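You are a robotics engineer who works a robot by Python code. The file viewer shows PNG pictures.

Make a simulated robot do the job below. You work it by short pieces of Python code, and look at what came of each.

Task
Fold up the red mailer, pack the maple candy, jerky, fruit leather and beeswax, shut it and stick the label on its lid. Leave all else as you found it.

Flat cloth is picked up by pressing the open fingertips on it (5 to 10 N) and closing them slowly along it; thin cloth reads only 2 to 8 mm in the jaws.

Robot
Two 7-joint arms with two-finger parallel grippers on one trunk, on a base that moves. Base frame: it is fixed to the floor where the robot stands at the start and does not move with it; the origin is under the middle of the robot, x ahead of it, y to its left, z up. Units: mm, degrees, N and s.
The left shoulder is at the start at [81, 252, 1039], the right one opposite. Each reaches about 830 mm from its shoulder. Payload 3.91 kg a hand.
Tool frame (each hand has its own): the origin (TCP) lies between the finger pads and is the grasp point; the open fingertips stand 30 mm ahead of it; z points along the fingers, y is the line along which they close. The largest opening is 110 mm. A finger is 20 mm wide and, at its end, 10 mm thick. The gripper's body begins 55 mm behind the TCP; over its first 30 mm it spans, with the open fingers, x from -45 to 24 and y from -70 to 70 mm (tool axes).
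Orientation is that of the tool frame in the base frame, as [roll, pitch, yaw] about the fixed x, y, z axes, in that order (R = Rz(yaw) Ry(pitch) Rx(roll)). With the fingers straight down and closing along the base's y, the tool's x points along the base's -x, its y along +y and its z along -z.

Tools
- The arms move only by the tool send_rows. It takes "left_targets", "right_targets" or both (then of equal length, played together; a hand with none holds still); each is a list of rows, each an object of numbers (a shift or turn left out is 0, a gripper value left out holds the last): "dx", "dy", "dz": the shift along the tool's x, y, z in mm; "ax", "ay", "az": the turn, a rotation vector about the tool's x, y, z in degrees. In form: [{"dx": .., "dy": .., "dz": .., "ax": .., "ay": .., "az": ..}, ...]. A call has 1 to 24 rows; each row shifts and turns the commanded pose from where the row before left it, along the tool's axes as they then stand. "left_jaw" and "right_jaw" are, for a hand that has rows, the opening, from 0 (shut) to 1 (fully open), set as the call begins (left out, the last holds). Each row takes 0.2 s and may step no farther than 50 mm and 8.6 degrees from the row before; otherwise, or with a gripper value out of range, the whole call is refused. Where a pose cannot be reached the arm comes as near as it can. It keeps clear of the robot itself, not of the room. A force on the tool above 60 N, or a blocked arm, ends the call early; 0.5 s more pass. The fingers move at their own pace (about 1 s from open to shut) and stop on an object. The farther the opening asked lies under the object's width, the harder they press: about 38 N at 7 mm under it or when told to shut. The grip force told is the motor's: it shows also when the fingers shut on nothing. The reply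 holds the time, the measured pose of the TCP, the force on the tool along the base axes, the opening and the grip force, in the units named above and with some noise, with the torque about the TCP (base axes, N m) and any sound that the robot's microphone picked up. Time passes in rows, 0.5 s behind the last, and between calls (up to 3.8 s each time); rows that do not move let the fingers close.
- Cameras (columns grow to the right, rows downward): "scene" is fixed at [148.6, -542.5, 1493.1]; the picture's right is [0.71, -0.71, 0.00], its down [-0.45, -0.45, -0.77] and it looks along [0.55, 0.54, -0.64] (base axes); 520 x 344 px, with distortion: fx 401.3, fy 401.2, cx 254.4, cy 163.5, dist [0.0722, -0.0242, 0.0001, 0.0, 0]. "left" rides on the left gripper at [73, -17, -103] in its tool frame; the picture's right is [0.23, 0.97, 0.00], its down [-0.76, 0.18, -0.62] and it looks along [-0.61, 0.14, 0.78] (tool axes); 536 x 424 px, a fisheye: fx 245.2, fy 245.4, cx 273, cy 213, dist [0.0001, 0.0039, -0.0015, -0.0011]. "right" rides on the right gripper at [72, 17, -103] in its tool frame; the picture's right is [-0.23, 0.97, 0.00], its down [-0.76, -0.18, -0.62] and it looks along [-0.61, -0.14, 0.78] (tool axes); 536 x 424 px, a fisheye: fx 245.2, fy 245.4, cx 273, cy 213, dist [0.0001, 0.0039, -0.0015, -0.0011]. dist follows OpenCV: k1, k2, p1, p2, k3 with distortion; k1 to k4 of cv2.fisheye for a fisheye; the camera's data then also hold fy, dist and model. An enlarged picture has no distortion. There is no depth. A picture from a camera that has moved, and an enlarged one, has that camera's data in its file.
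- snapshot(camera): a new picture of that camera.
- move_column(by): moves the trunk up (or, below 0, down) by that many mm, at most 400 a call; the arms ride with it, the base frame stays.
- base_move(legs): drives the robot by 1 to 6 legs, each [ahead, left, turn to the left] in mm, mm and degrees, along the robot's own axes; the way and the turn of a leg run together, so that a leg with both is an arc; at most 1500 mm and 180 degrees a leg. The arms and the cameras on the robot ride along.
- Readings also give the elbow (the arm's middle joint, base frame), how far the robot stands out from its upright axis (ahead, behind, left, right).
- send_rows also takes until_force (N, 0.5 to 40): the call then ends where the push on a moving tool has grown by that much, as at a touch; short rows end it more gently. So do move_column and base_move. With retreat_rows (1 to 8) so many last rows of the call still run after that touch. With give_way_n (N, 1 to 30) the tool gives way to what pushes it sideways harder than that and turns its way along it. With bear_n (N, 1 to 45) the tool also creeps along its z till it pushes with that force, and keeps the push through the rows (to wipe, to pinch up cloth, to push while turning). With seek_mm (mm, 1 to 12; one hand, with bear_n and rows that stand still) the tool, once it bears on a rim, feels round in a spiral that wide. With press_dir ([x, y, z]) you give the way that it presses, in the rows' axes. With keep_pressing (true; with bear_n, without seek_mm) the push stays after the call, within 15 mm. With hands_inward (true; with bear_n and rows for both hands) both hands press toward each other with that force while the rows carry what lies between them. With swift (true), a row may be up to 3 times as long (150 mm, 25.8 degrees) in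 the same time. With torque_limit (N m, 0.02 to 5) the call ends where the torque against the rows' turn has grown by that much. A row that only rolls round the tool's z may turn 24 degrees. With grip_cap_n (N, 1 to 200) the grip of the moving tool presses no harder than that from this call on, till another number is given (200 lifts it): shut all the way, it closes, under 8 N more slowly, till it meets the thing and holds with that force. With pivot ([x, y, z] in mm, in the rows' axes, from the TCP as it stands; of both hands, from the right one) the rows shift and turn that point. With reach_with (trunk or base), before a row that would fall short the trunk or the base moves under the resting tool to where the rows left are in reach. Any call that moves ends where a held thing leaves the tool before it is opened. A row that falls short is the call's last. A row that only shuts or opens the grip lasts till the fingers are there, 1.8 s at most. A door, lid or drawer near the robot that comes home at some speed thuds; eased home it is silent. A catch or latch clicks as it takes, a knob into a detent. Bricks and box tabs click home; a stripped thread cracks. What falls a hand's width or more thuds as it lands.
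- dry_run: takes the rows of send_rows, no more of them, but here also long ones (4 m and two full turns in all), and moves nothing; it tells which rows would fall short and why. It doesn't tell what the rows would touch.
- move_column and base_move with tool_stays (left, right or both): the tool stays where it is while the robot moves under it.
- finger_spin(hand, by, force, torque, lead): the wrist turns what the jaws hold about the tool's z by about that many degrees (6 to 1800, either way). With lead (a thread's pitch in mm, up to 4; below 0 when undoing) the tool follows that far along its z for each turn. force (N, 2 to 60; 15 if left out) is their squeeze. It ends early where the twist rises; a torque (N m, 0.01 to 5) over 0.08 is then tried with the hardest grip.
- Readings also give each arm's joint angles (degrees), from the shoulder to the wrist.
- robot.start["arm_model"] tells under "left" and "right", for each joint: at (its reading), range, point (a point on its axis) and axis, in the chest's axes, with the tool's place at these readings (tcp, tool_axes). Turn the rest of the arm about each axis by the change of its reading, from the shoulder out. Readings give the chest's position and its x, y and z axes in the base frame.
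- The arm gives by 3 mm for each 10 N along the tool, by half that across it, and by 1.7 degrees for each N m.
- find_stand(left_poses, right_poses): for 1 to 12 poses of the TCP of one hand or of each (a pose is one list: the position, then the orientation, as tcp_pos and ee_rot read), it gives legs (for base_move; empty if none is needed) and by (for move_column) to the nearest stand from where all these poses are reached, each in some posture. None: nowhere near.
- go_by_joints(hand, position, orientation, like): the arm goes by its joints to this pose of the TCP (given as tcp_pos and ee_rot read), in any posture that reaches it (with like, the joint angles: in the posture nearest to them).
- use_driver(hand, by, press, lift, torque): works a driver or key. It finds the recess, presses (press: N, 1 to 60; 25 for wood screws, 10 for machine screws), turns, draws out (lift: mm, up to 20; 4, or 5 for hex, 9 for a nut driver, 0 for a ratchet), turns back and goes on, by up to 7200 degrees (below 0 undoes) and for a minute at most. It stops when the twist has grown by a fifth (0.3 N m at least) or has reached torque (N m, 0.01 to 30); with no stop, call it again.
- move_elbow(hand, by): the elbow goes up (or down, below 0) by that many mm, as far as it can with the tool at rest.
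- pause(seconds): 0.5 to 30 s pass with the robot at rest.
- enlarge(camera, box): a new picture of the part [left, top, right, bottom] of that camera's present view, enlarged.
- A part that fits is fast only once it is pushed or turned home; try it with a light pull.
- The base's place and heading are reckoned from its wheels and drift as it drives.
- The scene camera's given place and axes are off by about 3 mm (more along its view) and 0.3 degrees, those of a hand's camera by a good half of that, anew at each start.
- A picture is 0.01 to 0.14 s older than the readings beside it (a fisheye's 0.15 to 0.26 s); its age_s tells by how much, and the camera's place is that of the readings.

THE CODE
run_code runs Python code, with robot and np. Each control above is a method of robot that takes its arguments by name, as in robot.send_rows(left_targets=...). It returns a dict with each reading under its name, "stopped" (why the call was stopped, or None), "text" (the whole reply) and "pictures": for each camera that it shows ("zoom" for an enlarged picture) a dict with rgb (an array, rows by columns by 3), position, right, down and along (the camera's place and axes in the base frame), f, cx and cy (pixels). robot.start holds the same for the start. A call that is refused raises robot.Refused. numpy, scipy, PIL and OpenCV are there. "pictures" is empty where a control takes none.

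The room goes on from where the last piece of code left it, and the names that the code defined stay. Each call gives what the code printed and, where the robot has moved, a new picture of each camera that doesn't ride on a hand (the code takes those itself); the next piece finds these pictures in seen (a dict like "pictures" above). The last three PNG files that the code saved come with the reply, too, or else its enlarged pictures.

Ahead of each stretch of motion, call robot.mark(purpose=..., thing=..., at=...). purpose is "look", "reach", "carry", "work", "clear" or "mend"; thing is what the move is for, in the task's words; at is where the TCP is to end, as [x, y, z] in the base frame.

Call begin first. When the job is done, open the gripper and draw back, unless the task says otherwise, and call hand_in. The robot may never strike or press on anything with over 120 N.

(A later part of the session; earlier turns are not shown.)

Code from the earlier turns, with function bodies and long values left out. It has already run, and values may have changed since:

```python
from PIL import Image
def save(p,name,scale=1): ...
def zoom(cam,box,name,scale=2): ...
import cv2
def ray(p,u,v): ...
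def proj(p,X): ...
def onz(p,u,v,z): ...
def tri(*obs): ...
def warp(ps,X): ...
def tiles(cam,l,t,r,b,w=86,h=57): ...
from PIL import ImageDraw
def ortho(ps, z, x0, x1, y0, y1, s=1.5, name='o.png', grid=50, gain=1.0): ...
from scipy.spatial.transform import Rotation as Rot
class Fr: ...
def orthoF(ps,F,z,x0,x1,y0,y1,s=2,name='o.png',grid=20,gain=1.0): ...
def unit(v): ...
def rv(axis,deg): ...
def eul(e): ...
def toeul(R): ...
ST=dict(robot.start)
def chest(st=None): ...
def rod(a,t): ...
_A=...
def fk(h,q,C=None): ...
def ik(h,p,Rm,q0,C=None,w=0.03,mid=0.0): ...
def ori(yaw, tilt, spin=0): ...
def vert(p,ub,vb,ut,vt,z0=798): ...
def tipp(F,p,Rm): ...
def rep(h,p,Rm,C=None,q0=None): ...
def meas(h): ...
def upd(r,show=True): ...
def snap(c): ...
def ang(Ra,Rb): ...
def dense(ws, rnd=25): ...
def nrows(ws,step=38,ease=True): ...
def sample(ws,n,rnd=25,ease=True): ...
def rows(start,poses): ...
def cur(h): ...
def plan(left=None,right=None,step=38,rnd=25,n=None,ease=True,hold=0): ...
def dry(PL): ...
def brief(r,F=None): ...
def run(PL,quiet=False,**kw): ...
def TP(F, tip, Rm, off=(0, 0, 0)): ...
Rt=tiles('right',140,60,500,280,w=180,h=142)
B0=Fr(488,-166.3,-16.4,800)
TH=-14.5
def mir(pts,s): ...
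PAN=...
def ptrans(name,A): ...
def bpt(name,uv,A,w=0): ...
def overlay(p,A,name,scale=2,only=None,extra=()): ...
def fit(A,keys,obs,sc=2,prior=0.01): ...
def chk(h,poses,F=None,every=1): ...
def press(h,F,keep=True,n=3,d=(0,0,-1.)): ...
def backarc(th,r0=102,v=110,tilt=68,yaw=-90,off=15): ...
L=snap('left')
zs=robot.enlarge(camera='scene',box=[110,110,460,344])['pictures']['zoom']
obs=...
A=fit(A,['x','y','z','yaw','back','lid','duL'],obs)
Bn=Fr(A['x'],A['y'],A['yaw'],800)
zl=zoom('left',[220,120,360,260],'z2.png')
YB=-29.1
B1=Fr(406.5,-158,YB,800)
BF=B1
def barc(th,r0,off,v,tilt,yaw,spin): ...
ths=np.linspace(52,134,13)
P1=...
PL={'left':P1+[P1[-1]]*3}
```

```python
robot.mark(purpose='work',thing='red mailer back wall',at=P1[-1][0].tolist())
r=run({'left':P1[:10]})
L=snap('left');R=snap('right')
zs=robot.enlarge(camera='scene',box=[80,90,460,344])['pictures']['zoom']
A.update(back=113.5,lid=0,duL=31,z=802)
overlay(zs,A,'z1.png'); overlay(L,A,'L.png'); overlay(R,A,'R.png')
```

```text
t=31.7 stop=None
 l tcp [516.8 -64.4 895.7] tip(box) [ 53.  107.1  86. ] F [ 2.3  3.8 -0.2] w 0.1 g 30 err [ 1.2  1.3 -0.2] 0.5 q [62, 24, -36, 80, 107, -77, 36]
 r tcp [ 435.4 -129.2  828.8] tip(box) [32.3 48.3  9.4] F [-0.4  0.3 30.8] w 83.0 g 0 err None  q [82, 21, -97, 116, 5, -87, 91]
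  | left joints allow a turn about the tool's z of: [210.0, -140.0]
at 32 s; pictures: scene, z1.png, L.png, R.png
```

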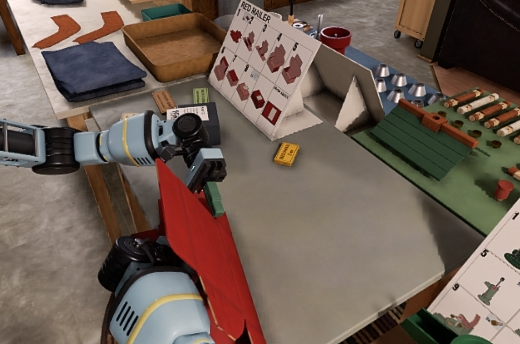

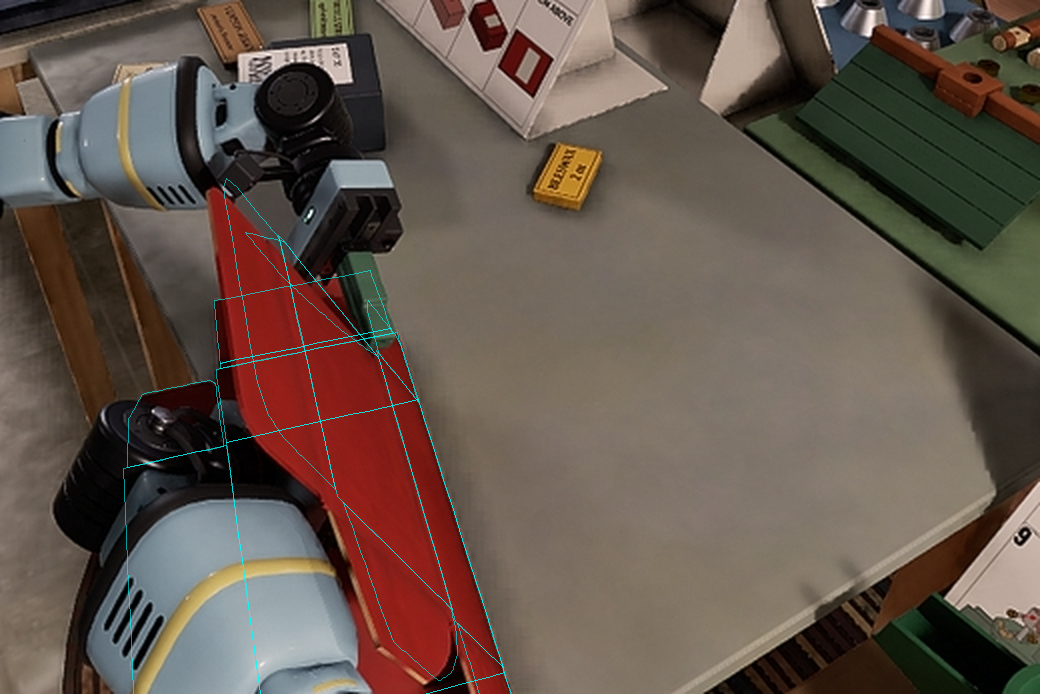

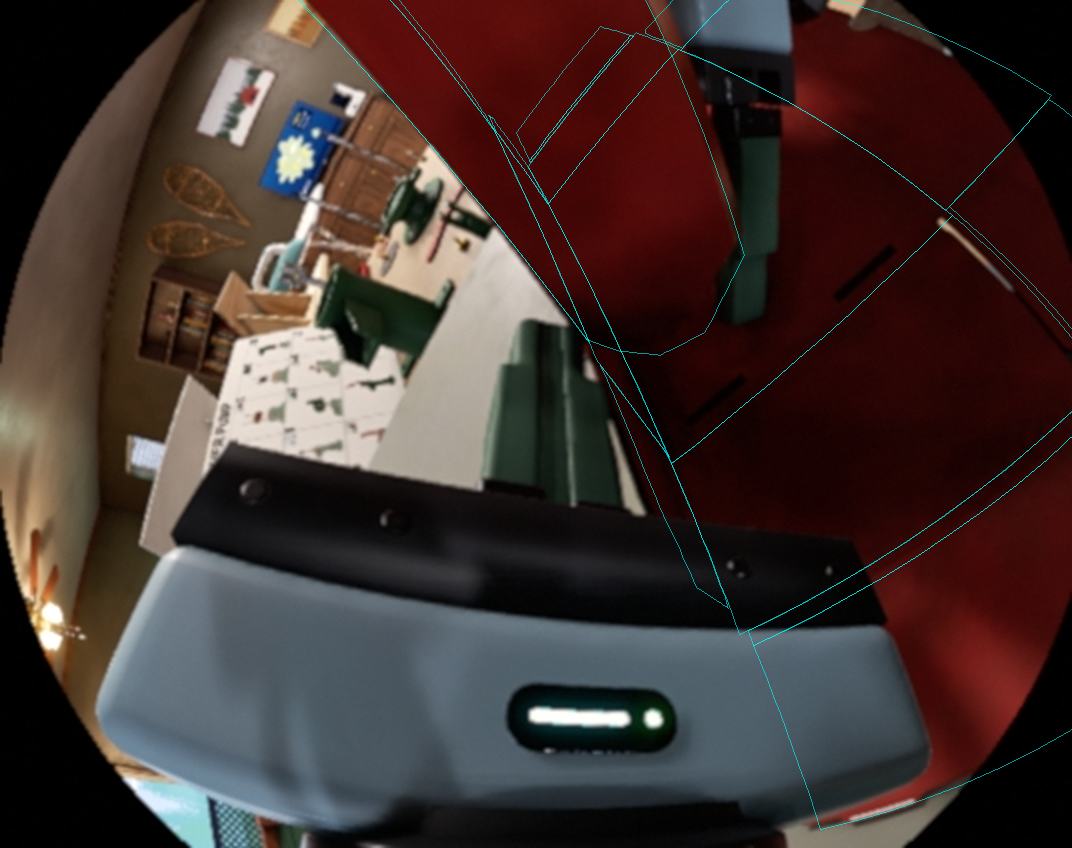

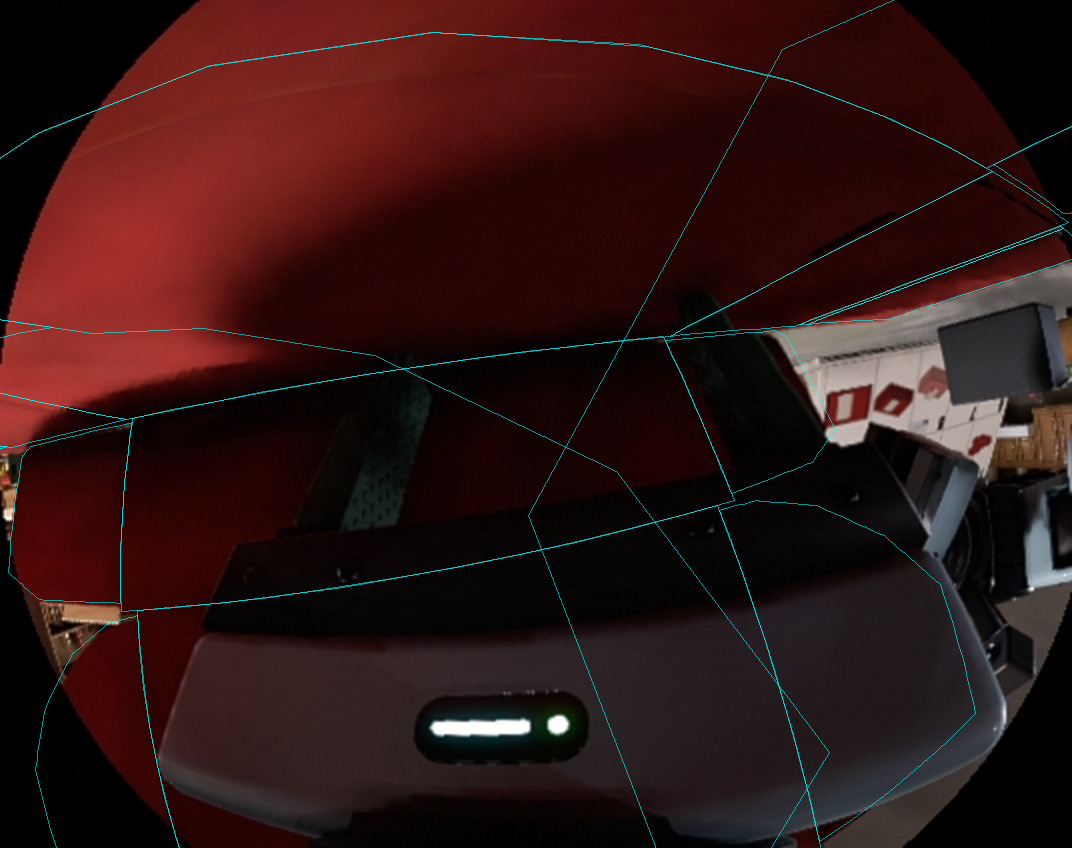

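```python
r=run({'left':P1[10:12]+[P1[11]]*4})
def mf(r,h): 
    return (np.array(r[h+'_mean force'])@BF.R).round(2)
print(mf(r,'left'),mf(r,'right'),r['left_ft_torque'],r['right_ft_torque'])
L=snap('left')
zs=robot.enlarge(camera='scene',box=[80,90,460,344])['pictures']['zoom']
A.update(back=128)
overlay(zs,A,'z1.png'); overlay(L,A,'L.png')
```

```text
t=32.9 stop=None
 l tcp [501.9 -55.8 889.9] tip(box) [ 36.  107.4  80.4] F [8.6 1.8 1.3] w 0.1 g 30 err [3.5 1.3 2.2] 0.9 q [58, 26, -34, 84, 106, -76, 24]
 r tcp [ 435.4 -129.3  828.7] tip(box) [32.3 48.2  9.3] F [ 0.7 -1.  31.1] w 83.0 g 0 err None  q [82, 21, -97, 116, 5, -87, 91]
  | left_mean force: [8.24, -2.62, 1.45]
  | right_mean force: [0.26, 0.14, 30.84]
  | left joints allow a turn about the tool's z of: [190.0, -170.0]
[8.47 1.72 1.45] [ 0.16  0.25 30.84] [-0.08, -0.09, 0.24] [-0.2, -0.5, 0.01]
at 33 s; pictures: scene, z1.png, L.png
```

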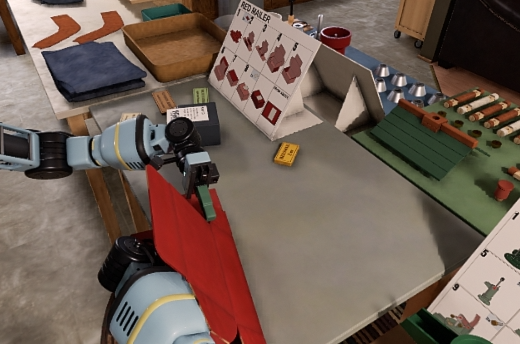

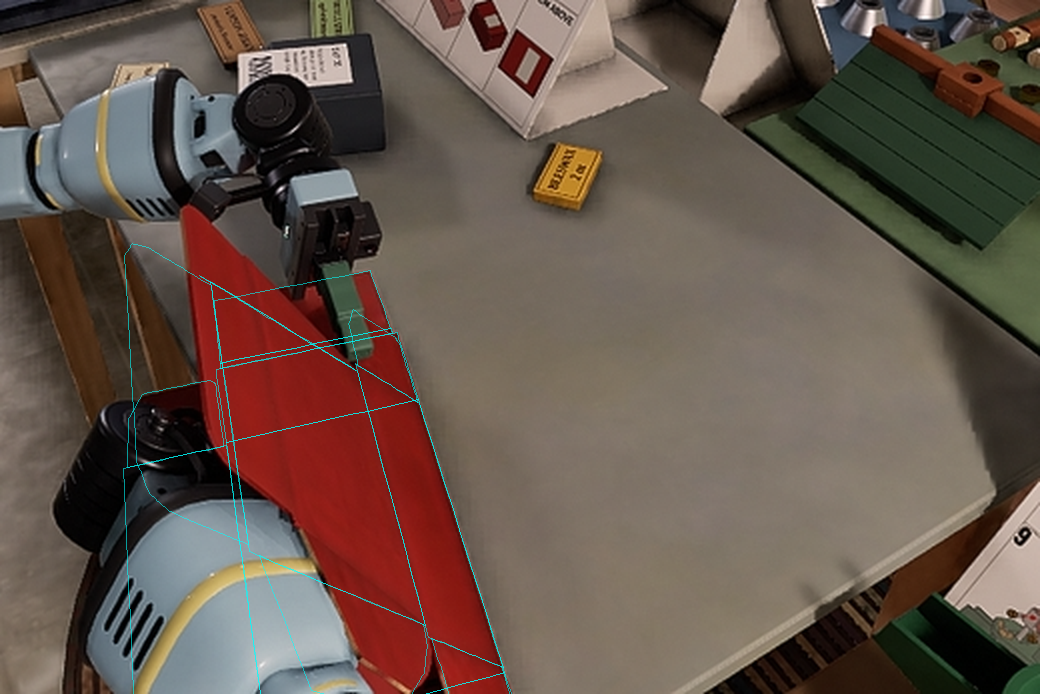

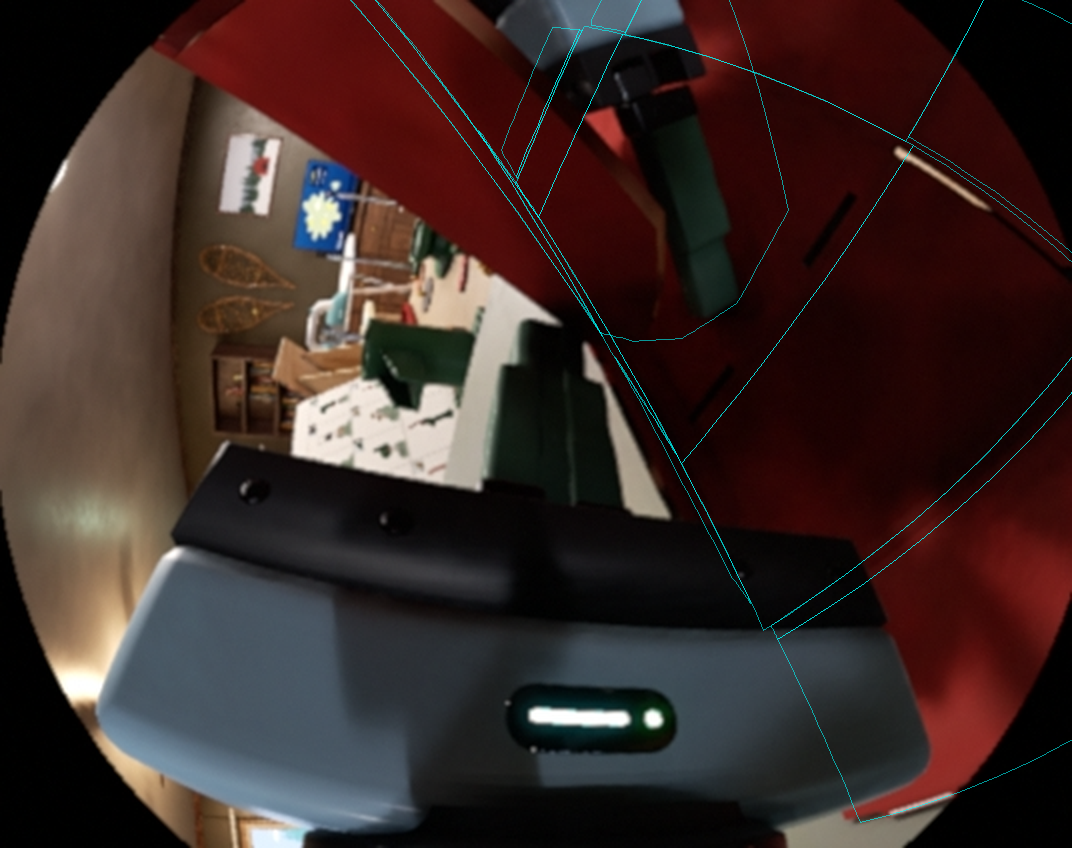

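```python
ws=[barc(112,87,11,109,71,-86,250),barc(92,87,12,116,71,-88,225),barc(68,88,14,135,70,-90,195),barc(56,88,14,150,68,-90,180)]
PL=plan(left=ws,step=32,rnd=8,hold=3)
chk('left',PL['left'],every=4)
robot.mark(purpose='clear',thing='red mailer back wall',at=ws[-1][0].tolist())
r=run(PL)
L=snap('left');R=snap('right')
zs=robot.enlarge(camera='scene',box=[80,90,460,344])['pictures']['zoom']
A.update(back=80)
overlay(zs,A,'z1.png'); overlay(L,A,'L.png')
```

```text
l 0 tip [ 40. 106.  81.] q [ 60.  26. -36.  83. 107. -76.  27.] e 0.0 elb [-276.  372.  123.] wr [ 25. 313. 152.]
l 4 tip [ 76. 114.  88.] q [ 69.  24. -41.  71. 112. -78.  48.] e 0.0 elb [-239.  367.  149.] wr [ 66. 321. 161.]
l 8 tip [107. 127.  83.] q [ 76.  19. -44.  56. 114. -83.  66.] e 0.0 elb [-204.  350.  175.] wr [104. 334. 157.]
l 12 tip [135. 148.  69.] q [ 84.  13. -46.  35. 113. -89.  81.] e 0.0 elb [-167.  322.  208.] wr [135. 352. 150.]
l 16 tip [138. 150.  67.] q [ 85.  12. -45.  32. 112. -90.  82.] e 0.0 elb [-162.  317.  211.] wr [138. 354. 150.]
t=37.0 stop=None
 l tcp [613.6 -69.1 878.4] tip(box) [137.8 150.6  67.2] F [-0.   0.2  0.3] w 0.1 g 29 err [0.2 0.6 0. ] 0.3 q [84, 11, -43, 32, 109, -91, 82]
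 r tcp [ 435.1 -129.4  828.8] tip(box) [32.1 48.   9.4] F [-0.9  1.  29.5] w 83.0 g 0 err None  q [82, 21, -97, 116, 5, -87, 91]
  | left_mean force: [0.04, -0.19, 0.16]
  | right_mean force: [0.07, 0.21, 29.48]
  | left joints allow a turn about the tool's z of: [250.0, -90.0]
at 37 s; pictures: scene, z1.png, L.png
```

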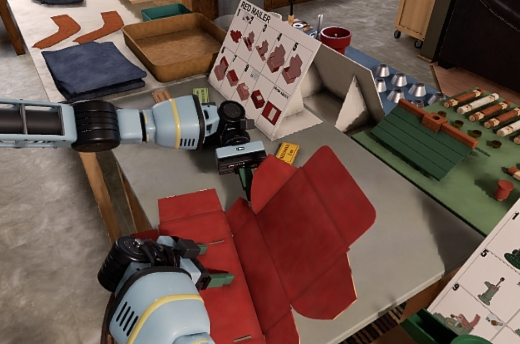

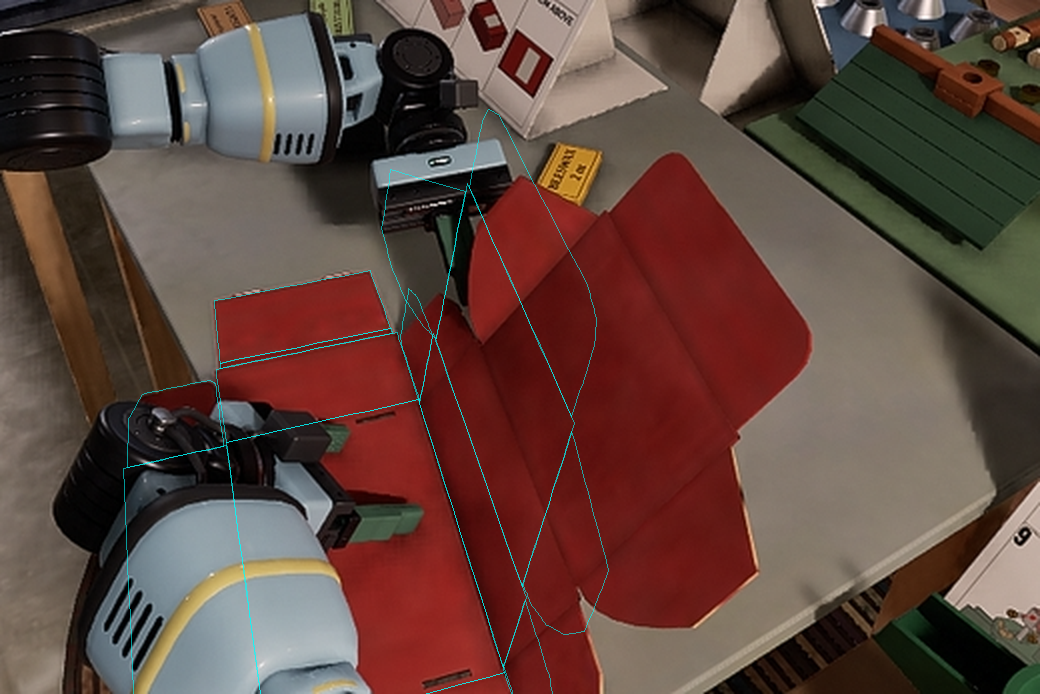

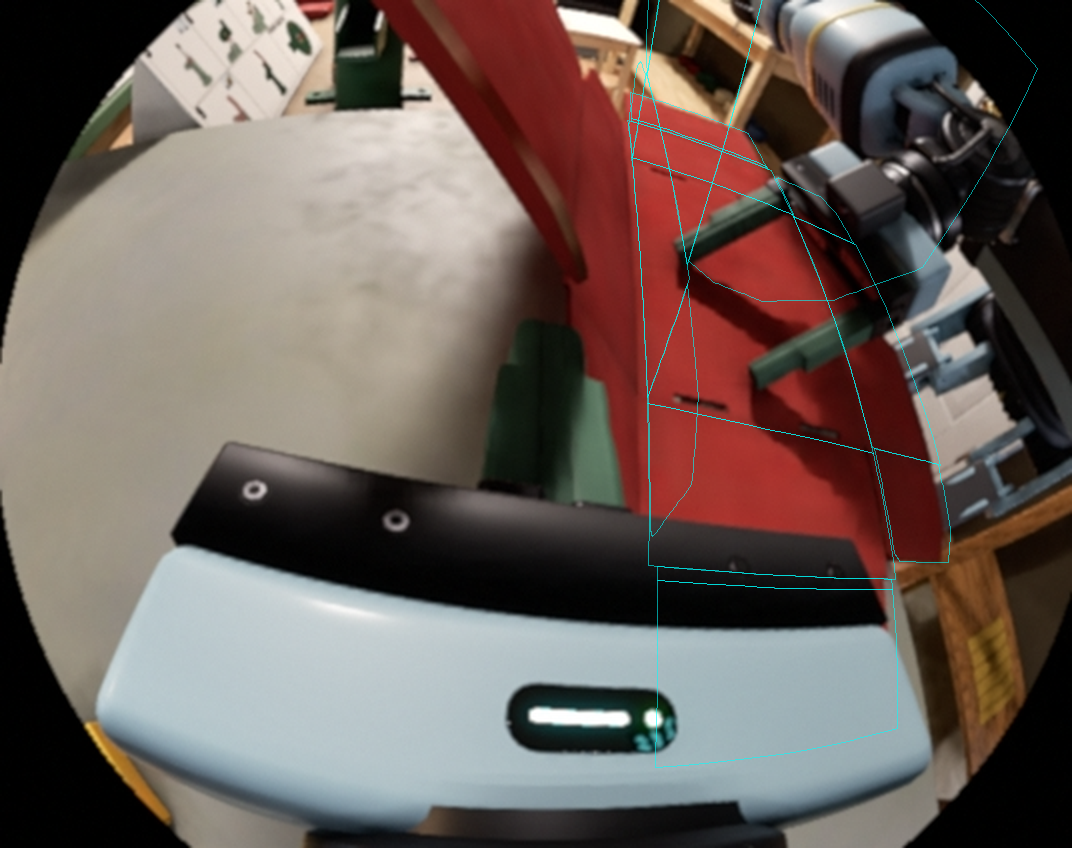

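```python
obs=[(zs,'duL',(273,178),(520,177)),(zs,'lid',(304,107.5),(606,212)),(zs,'lid',(304,-107.5),(739,437)),(zs,'duR',(273,-178),(758,573)),(zs,'duR',(218,-178),(694,627)),
(zs,'iwL',(-70.5,280),(215,301)),(zs,'iwL',(70.5,280),(370,271)),(zs,'base',(77,-115.5),(503,668)),(zs,'base',(77,115.5),(420,400)),(zs,'lid',(156,107.5),(482,343)),(zs,'base',(40,111.5),(376,417)),(zs,'base',(40,-111.5),(448,679)),(zs,'lid',(156,-107.5),(578,590)),
(L,'base',(40,111.5),(700,403)),(L,'base',(40,-111.5),(668,172)),(L,'lid',(156,107.5),(569,281))]
A.update(back=50)
A=fit(A,['x','y','z','yaw','back','lid','duL'],obs)
```

```text
{'x': 408.3, 'y': -158.4, 'z': 799.9, 'yaw': -28.9, 'back': 49.9, 'lid': 1.7, 'duL': 28.9} res [1.6 0.9 0.5 1.2 1.4 1.  1.3 2.  3.1 3.2 1.1 1.7 3.  5.3 5.1 2.7]
at 37 s; pictures: none, as the robot has not moved
```

```python
zp=zoom('left',[130,0,240,70],'z1.png')
zq=zoom('scene',[400,280,496,344],'z2.png')
zr=zoom('right',[0,190,130,320],'z3.png')
```

```text
at 37 s; pictures: z1.png, z2.png, z3.png
```

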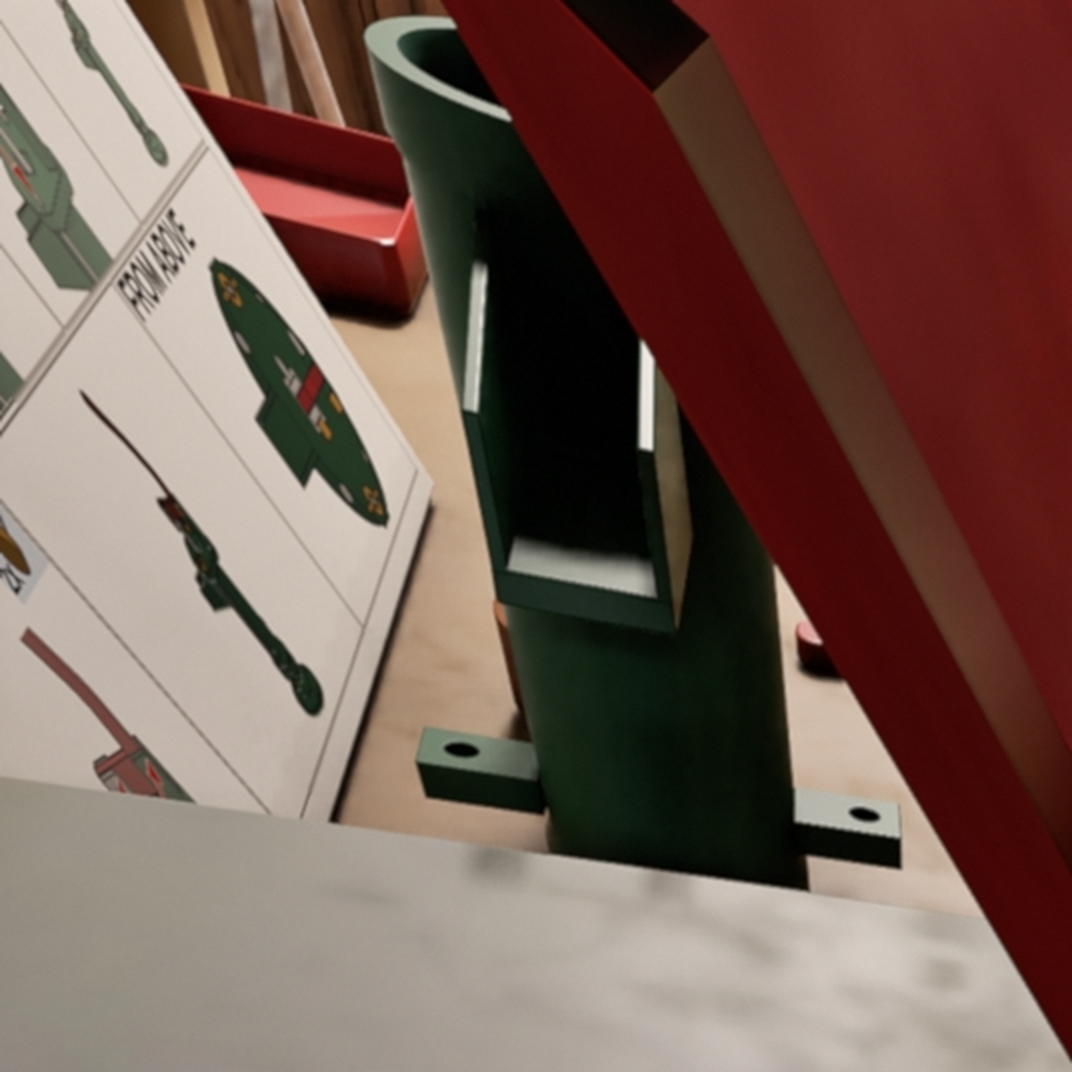

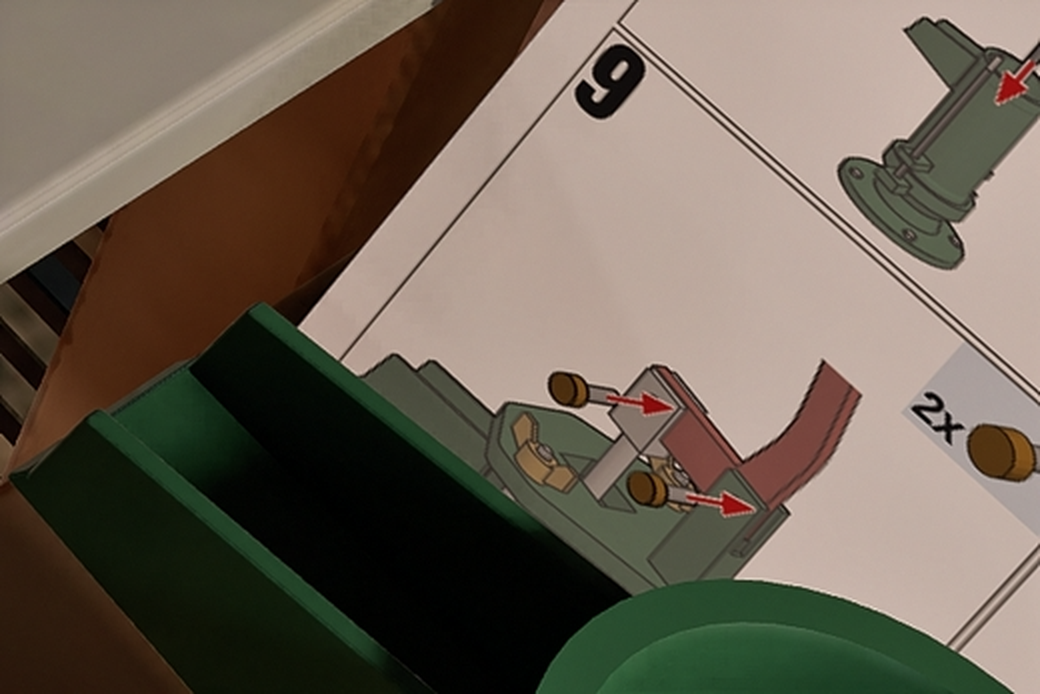

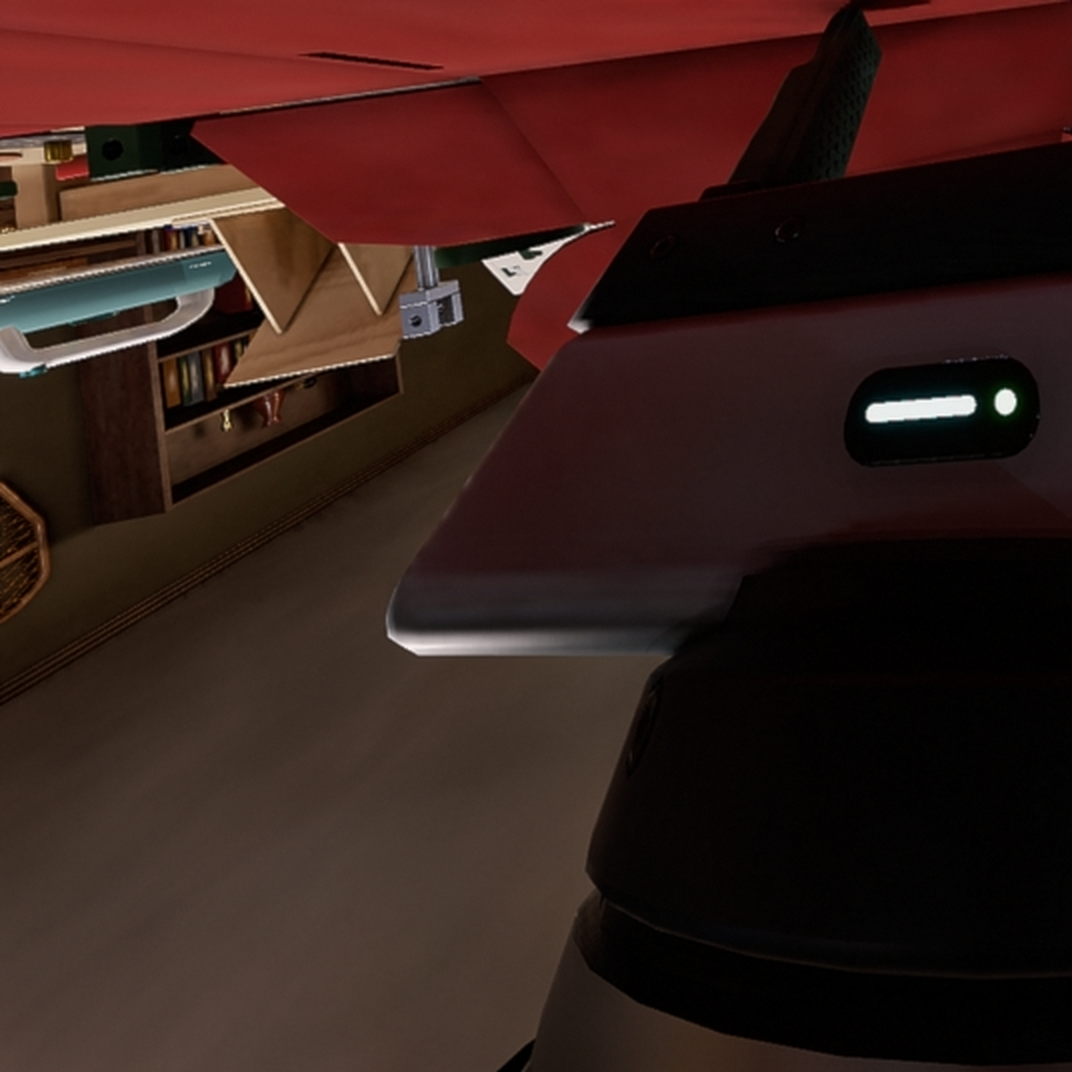

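```python
for a,b in [((262,303),(468,409)),((92,416),(651,449)),((12,477),(677,602))]:
    X,res=tri((zq,a[0]/2,a[1]/2),(zp,b[0]/2,b[1]/2)); print(B0.l(X).round(0),B1.l(X).round(0),res)
# rod top in right camera; rods in the left camera
print(ray(zr,430/2,310/2).round(2), B0.l(zr['position']).round(0), (ray(zr,430/2,310/2)@B0.R).round(2))
# pump base in first right picture tiles on the neighbour table (z?)
b2=b if isinstance(b,dict) else None
zp2=zoom('left',[170,0,300,100],'z1.png')
for uv in [(440,735),(880,800)]:
    for z_ in (760,780): print(uv,z_,B0.l(onz(zp,uv[0]/2,uv[1]/2,z_)).round(0))
for p in Rt:
    pass
ortho_=orthoF(Rt,B0,-40,-250,350,-750,-150,1.6,'o3.png',grid=50)
```

```text
[ 219. -258.   56.] [ 346. -171.   56.] [0.3 0.3]
[ 182. -259.   56.] [ 310. -180.   56.] [0.2 0.2]
[ 179. -253.   32.] [ 306. -175.   32.] [1. 1.]
[ 0.4  -0.9   0.15] [-186.   15.   41.] [ 0.64 -0.75  0.15]
(440, 735) 760 [ 264. -340.  -40.]
(440, 735) 780 [ 252. -292.  -20.]
(880, 800) 760 [ 137. -349.  -40.]
(880, 800) 780 [ 136. -301.  -20.]
at 37 s; pictures: z1.png, o3.png
```

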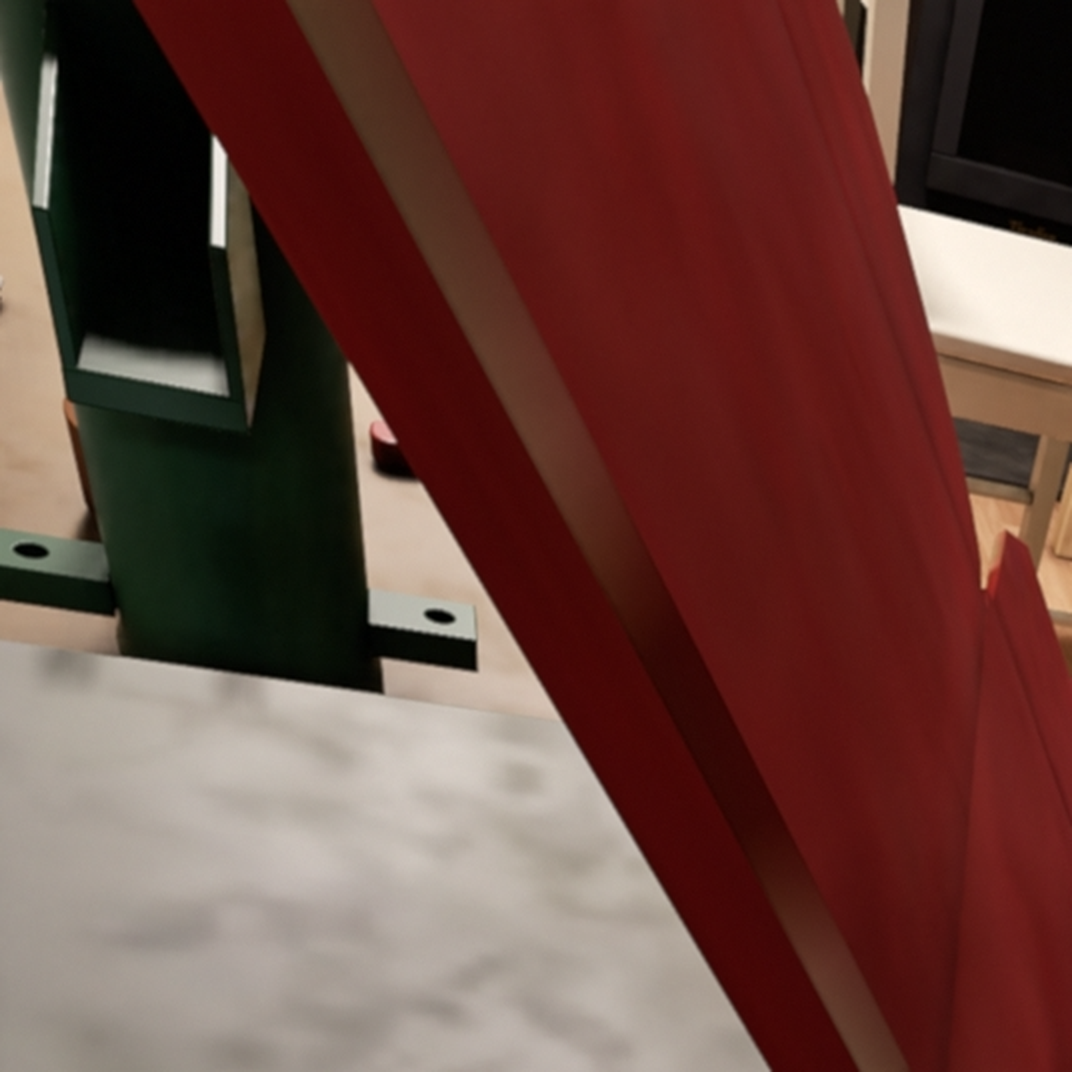

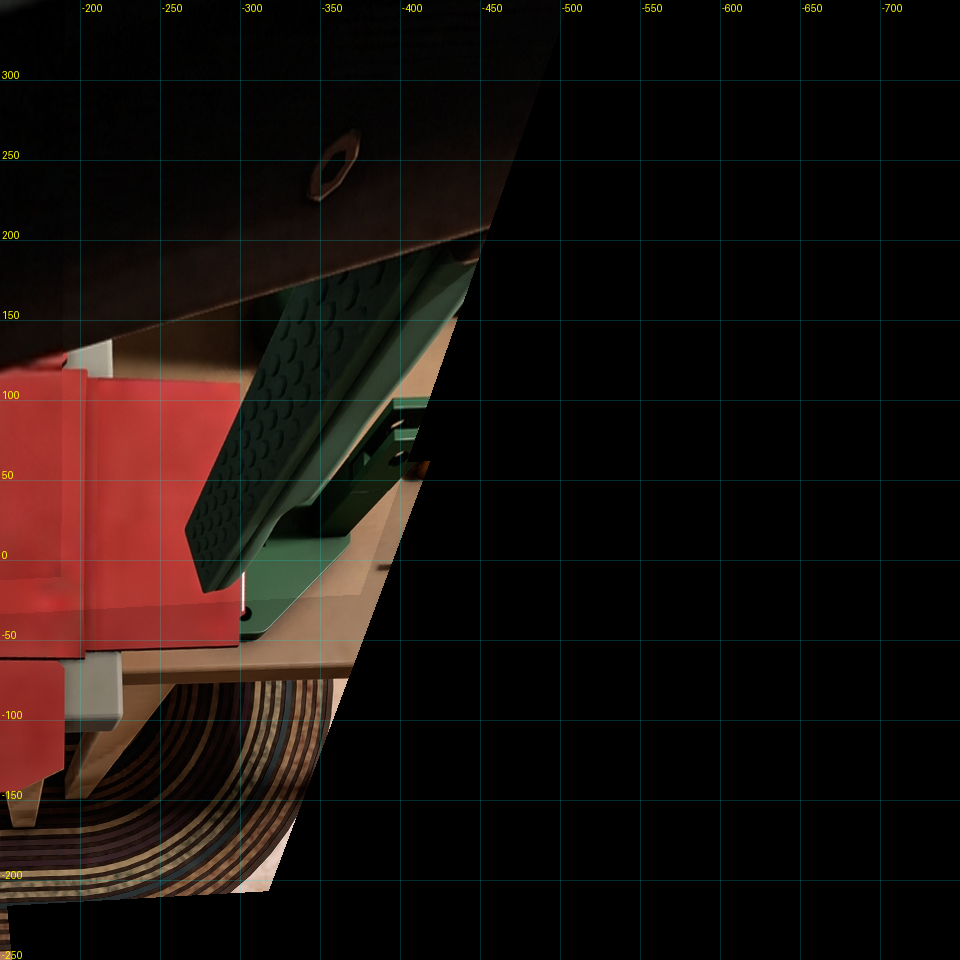

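```python
def boxpts(x0,x1,y0,y1,z0,z1,d=6):
    g=[np.linspace(a,b,max(2,int(np.ceil(abs(b-a)/d))+1)) for a,b in((x0,x1),(y0,y1),(z0,z1))]
    I=np.stack(np.meshgrid(*[np.arange(len(a)) for a in g],indexing='ij'),-1).reshape(-1,3)
    m=((I==0)|(I==np.array([len(a)-1 for a in g]))).any(1); I=I[m]
    return np.stack([g[k][I[:,k]] for k in range(3)],-1)
def cylpts(r,z0,z1,d=10):
    a=np.linspace(0,2*np.pi,int(2*np.pi*r/d),endpoint=False); return np.array([[r*np.cos(t),r*np.sin(t),z] for t in a for z in np.linspace(z0,z1,int(abs(z1-z0)/d)+2)])
def sph(r,n=250):
    i=np.arange(n)+.5; ph=np.arccos(1-2*i/n); th=np.pi*(1+5**.5)*i; return r*np.stack([np.cos(th)*np.sin(ph),np.sin(th)*np.sin(ph),np.cos(ph)],-1)
_HC={}
def handpts(h,w):
    key=(h,round(w))
    if key in _HC: return _HC[key]
    D={}
    for s,n in((1,'+'),(-1,'-')):
        D['tip'+n]=boxpts(-10,10,s*w/2,s*(w/2+10),8,30,3.4)
        D['fin'+n]=np.vstack([boxpts(-11,11,s*w/2,s*(w/2+15),-25,8,4),boxpts(-12,12,s*w/2,s*(w/2+19),-55,-25,5)])
    D['body']=boxpts(-24,24,-70,70,-100,-55,6)
    D['cube']=boxpts(-58,-24,-22,22,-112,-72,8)
    cy=-17 if h=='left' else 17
    D['cam']=boxpts(60,100,cy-20,cy+20,-135,-95,8)
    D['wrist']=np.vstack([cylpts(42,-150,-100),sph(62)+[0,0,-190]])
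    _HC[key]=D; return D
def polyd(P2,poly):
    a=np.array(poly,float); b=np.roll(a,-1,0); ab=b-a
    t=np.clip(((P2[:,None]-a)*ab).sum(-1)/(ab*ab).sum(-1),0,1); d=np.linalg.norm(P2[:,None]-a-t[...,None]*ab,axis=-1).min(1)
    x,y=P2[:,0:1],P2[:,1:2]
    ins=(((a[:,1]>y)!=(b[:,1]>y))&(x<ab[:,0]*(y-a[:,1])/np.where(ab[:,1]==0,1e-9,ab[:,1])+a[:,0])).sum(1)%2==1
    return np.where(ins,0,d)
def clear(h,pose,w,A,lim=12,skip=()):
    p,Rm=pose; out=[]
    Rb=Rot.from_euler('xyz',[A.get('roll',0),-A.get('pitch',0),A['yaw']],degrees=True).as_matrix(); o=np.array([A['x'],A['y'],A.get('z',802.5)])
    for part,P in handpts(h,w).items():
        W=P@Rm.T+p; Xb=(W-o)@Rb
        for n in PAN:
            if n in skip: continue
            Rp,tp=ptrans(n,A); Xl=(Xb-tp)@Rp; m=np.abs(Xl[:,2]+1.2)<lim+2
            if not m.any(): continue
            d=np.hypot(polyd(Xl[m,:2],PAN[n][2]),np.maximum(np.abs(Xl[m,2]+1.2)-1.3,0)).min()
            if d<lim: out.append('%s-%s %.0f'%(part,n,d))
        X0=B0.l(W)
        m=(X0[:,0]>-120-.03*X0[:,1])&(X0[:,1]>-216)
        if m.any() and X0[m,2].min()<lim and X0[m,2].max()>-40:
            mm=m&(X0[:,2]>-40); out.append('%s-TABLE %.0f'%(part,X0[mm,2].min()))
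        for n,(poly,hz) in OBS.items():
            d=np.hypot(polyd(X0[:,:2],poly),np.maximum(X0[:,2]-hz,0)).min()
            if d<lim+10: out.append('%s-%s %.0f'%(part,n,d))
    return out
OBS={'DISP':([(143,407),(182,519),(77,553),(53,548),(10,562),(-14,485),(40,441)],72),'WAX':([(235,260),(265,225),(335,290),(305,325)],22),
     'PUMP':([(175,-250),(225,-250),(270,-330),(250,-400),(150,-400),(135,-340)],115),'CAP':([(-10,-300),(50,-300),(50,-365),(-10,-365)],45)}
def ovh(p,name,scale=2):
    im=Image.fromarray(p['rgb']); im=im.resize((int(im.width*scale),int(im.height*scale)),Image.LANCZOS); d=ImageDraw.Draw(im,'RGBA')
    for h in('left','right'):
        pp,Rm=meas(h)
        for part,P in handpts(h,ST[h+'_grip_width']).items():
            uv=((proj(p,P@Rm.T+pp)+.5)*scale).astype(np.float32); hull=cv2.convexHull(uv)[:,0]
            d.line([tuple(x) for x in hull]+[tuple(hull[0])],fill=(255,255,0,200))
    im.save(name)
zs=robot.enlarge(camera='scene',box=[80,85,320,344])['pictures']['zoom']; ovh(zs,'z1.png',3)
```

```text
at 37 s; pictures: z1.png
```

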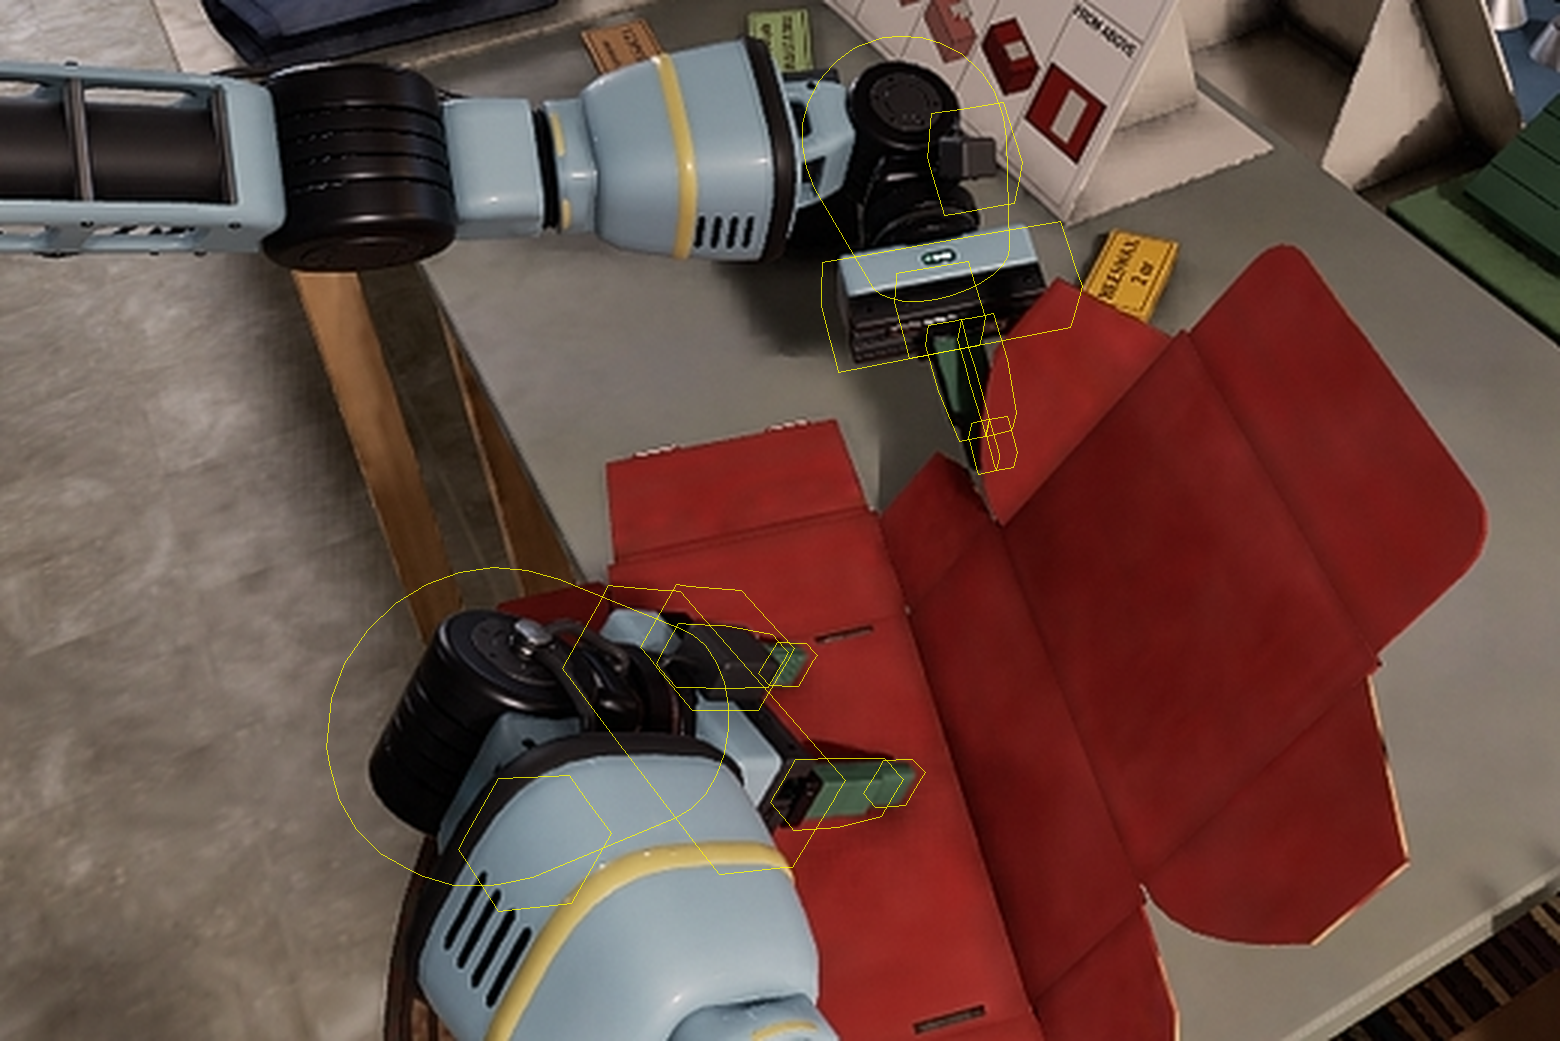

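```python
def handpts(h,w):
    key=(h,round(w),2)
    if key in _HC: return _HC[key]
    D={}
    for s,n in((1,'+'),(-1,'-')):
        D['tip'+n]=boxpts(-10,10,s*w/2,s*(w/2+10),8,30,3.4)
        D['fin'+n]=np.vstack([boxpts(-11,11,s*w/2,s*(w/2+15),-25,8,4),boxpts(-12,12,s*w/2,s*(w/2+17),-60,-25,5)])
    D['body']=boxpts(-24,24,-58,58,-100,-55,6)
    D['cube']=boxpts(-58,-24,-20,20,-112,-72,8)
    cy=-17 if h=='left' else 17
    D['cam']=boxpts(62,94,cy-15,cy+15,-128,-97,8)
    D['wrist']=np.vstack([cylpts(42,-150,-100),sph(58)+[0,0,-190]])
    _HC[key]=D; return D
def armclear(h,q,A,lim=25):
    pts=fk(h,q)[2]; wr,el=pts[5],pts[3]; d=unit(el-wr); out=[]
    Cn=np.array([wr+d*s for s in (90,120,150,180)]+[el]); rad=np.array([58,60,55,48,60]); X0=B0.l(Cn)
    for n,(poly,hz) in OBS.items():
        dd=(np.hypot(polyd(X0[:,:2],poly),np.maximum(X0[:,2]-hz,0))-rad).min()
        if dd<lim: out.append('arm-%s %.0f'%(n,dd))
    m=X0[:,0]>-180
    if m.any() and (X0[m,2]-rad[m]).min()<lim: out.append('arm-TABLE %.0f'%(X0[m,2]-rad[m]).min())
    Rb=Rot.from_euler('z',A['yaw'],degrees=True).as_matrix(); Xb=(Cn-np.array([A['x'],A['y'],802.5]))@Rb
    for n in PAN:
        Rp,tp=ptrans(n,A); Xl=(Xb-tp)@Rp; dd=(np.hypot(polyd(Xl[:,:2],PAN[n][2]),Xl[:,2])-rad).min()
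        if dd<lim-10: out.append('arm-%s %.0f'%(n,dd))
    return out
def check(h,poses,w,As,lim=8,every=1,skip=(),q=None):
    q=np.array(ST[h+'_joint angles'] if q is None else q,float); rg=_A[h][5]
    for i,(p,Rm) in enumerate(poses):
        q,e,ea=ik(h,p,Rm,q,mid=2.0); Ai=As[i] if isinstance(As,list) else As; wi=w[i] if isinstance(w,list) else w
        if i%every==0 or i==len(poses)-1:
            print(h[0],i,BF.l(p+30*Rm[:,2]).round(0),'q',q.round(0).astype(int).tolist(),'' if e<1 else 'ERR %.0f'%e,'; '.join(clear(h,(p,Rm),wi,Ai,lim,skip)+armclear(h,q,Ai)))
    return q
c=B0.w([-73,35,0]); B2=Fr(c[0],c[1],TH,800)
A2=dict(A,x=c[0],y=c[1],yaw=TH,z=802.5); A1=dict(A,z=802.5)
Bold=Fr(407.5,-158.2,-29.0,800)
YB=TH; B1=B2; BF=B2
e0=barc(50,80,30,152,66,-90,180)
PLa=plan(left=[e0]); check('left',PLa['left'],0,A1)
p,Rm=meas('right'); pd=(B2.w(Bold.l(p)),B2.R@Bold.R.T@Rm)
PLb=plan(right=[pd],step=14); n=len(PLb['right'])
As=[dict(A1,x=A1['x']+(A2['x']-A1['x'])*t,y=A1['y']+(A2['y']-A1['y'])*t,yaw=A1['yaw']+(TH-A1['yaw'])*t) for t in np.linspace(0,1,n)]
check('left',[e0]*n,0,As); check('right',PLb['right'],83,As,skip=('base',),every=3)
zl=zoom('left',[430,90,536,300],'z1.png')
```

```text
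l 0 [160.  79.  63.] q [81, 16, -42, 39, 110, -88, 85]  tip+-beL 0; tip--beL 6
l 1 [156. 109.  55.] q [76, 22, -41, 48, 111, -84, 89]  
l 2 [153. 140.  47.] q [72, 27, -39, 55, 111, -80, 92]  
l 3 [151. 152.  44.] q [70, 29, -37, 57, 110, -79, 93]  wrist-DISP 14
l 0 [151. 152.  44.] q [70, 28, -37, 57, 110, -79, 93]  wrist-DISP 14
l 1 [151. 152.  44.] q [70, 28, -37, 57, 110, -79, 93]  wrist-DISP 14
l 2 [151. 152.  44.] q [69, 28, -37, 57, 110, -79, 93]  wrist-DISP 14
l 3 [151. 152.  44.] q [69, 28, -37, 57, 109, -79, 93]  tip+-beL 7; wrist-DISP 14
l 4 [151. 152.  44.] q [69, 28, -36, 57, 109, -79, 93]  wrist-DISP 14
l 5 [151. 152.  44.] q [69, 28, -36, 57, 109, -79, 93]  wrist-DISP 14
l 6 [151. 152.  44.] q [69, 28, -36, 57, 109, -79, 93]  wrist-DISP 14
r 0 [34. -6.  9.] q [79, 21, -94, 115, 3, -86, 87]  tip+-TABLE 2; tip--TABLE 2
r 3 [33. 24.  9.] q [73, 19, -87, 113, 2, -81, 76]  tip+-TABLE 2; tip--TABLE 2
r 6 [31. 48.  9.] q [69, 17, -83, 112, 2, -76, 67]  tip+-TABLE 2; tip--TABLE 2
at 37 s; pictures: z1.png
```

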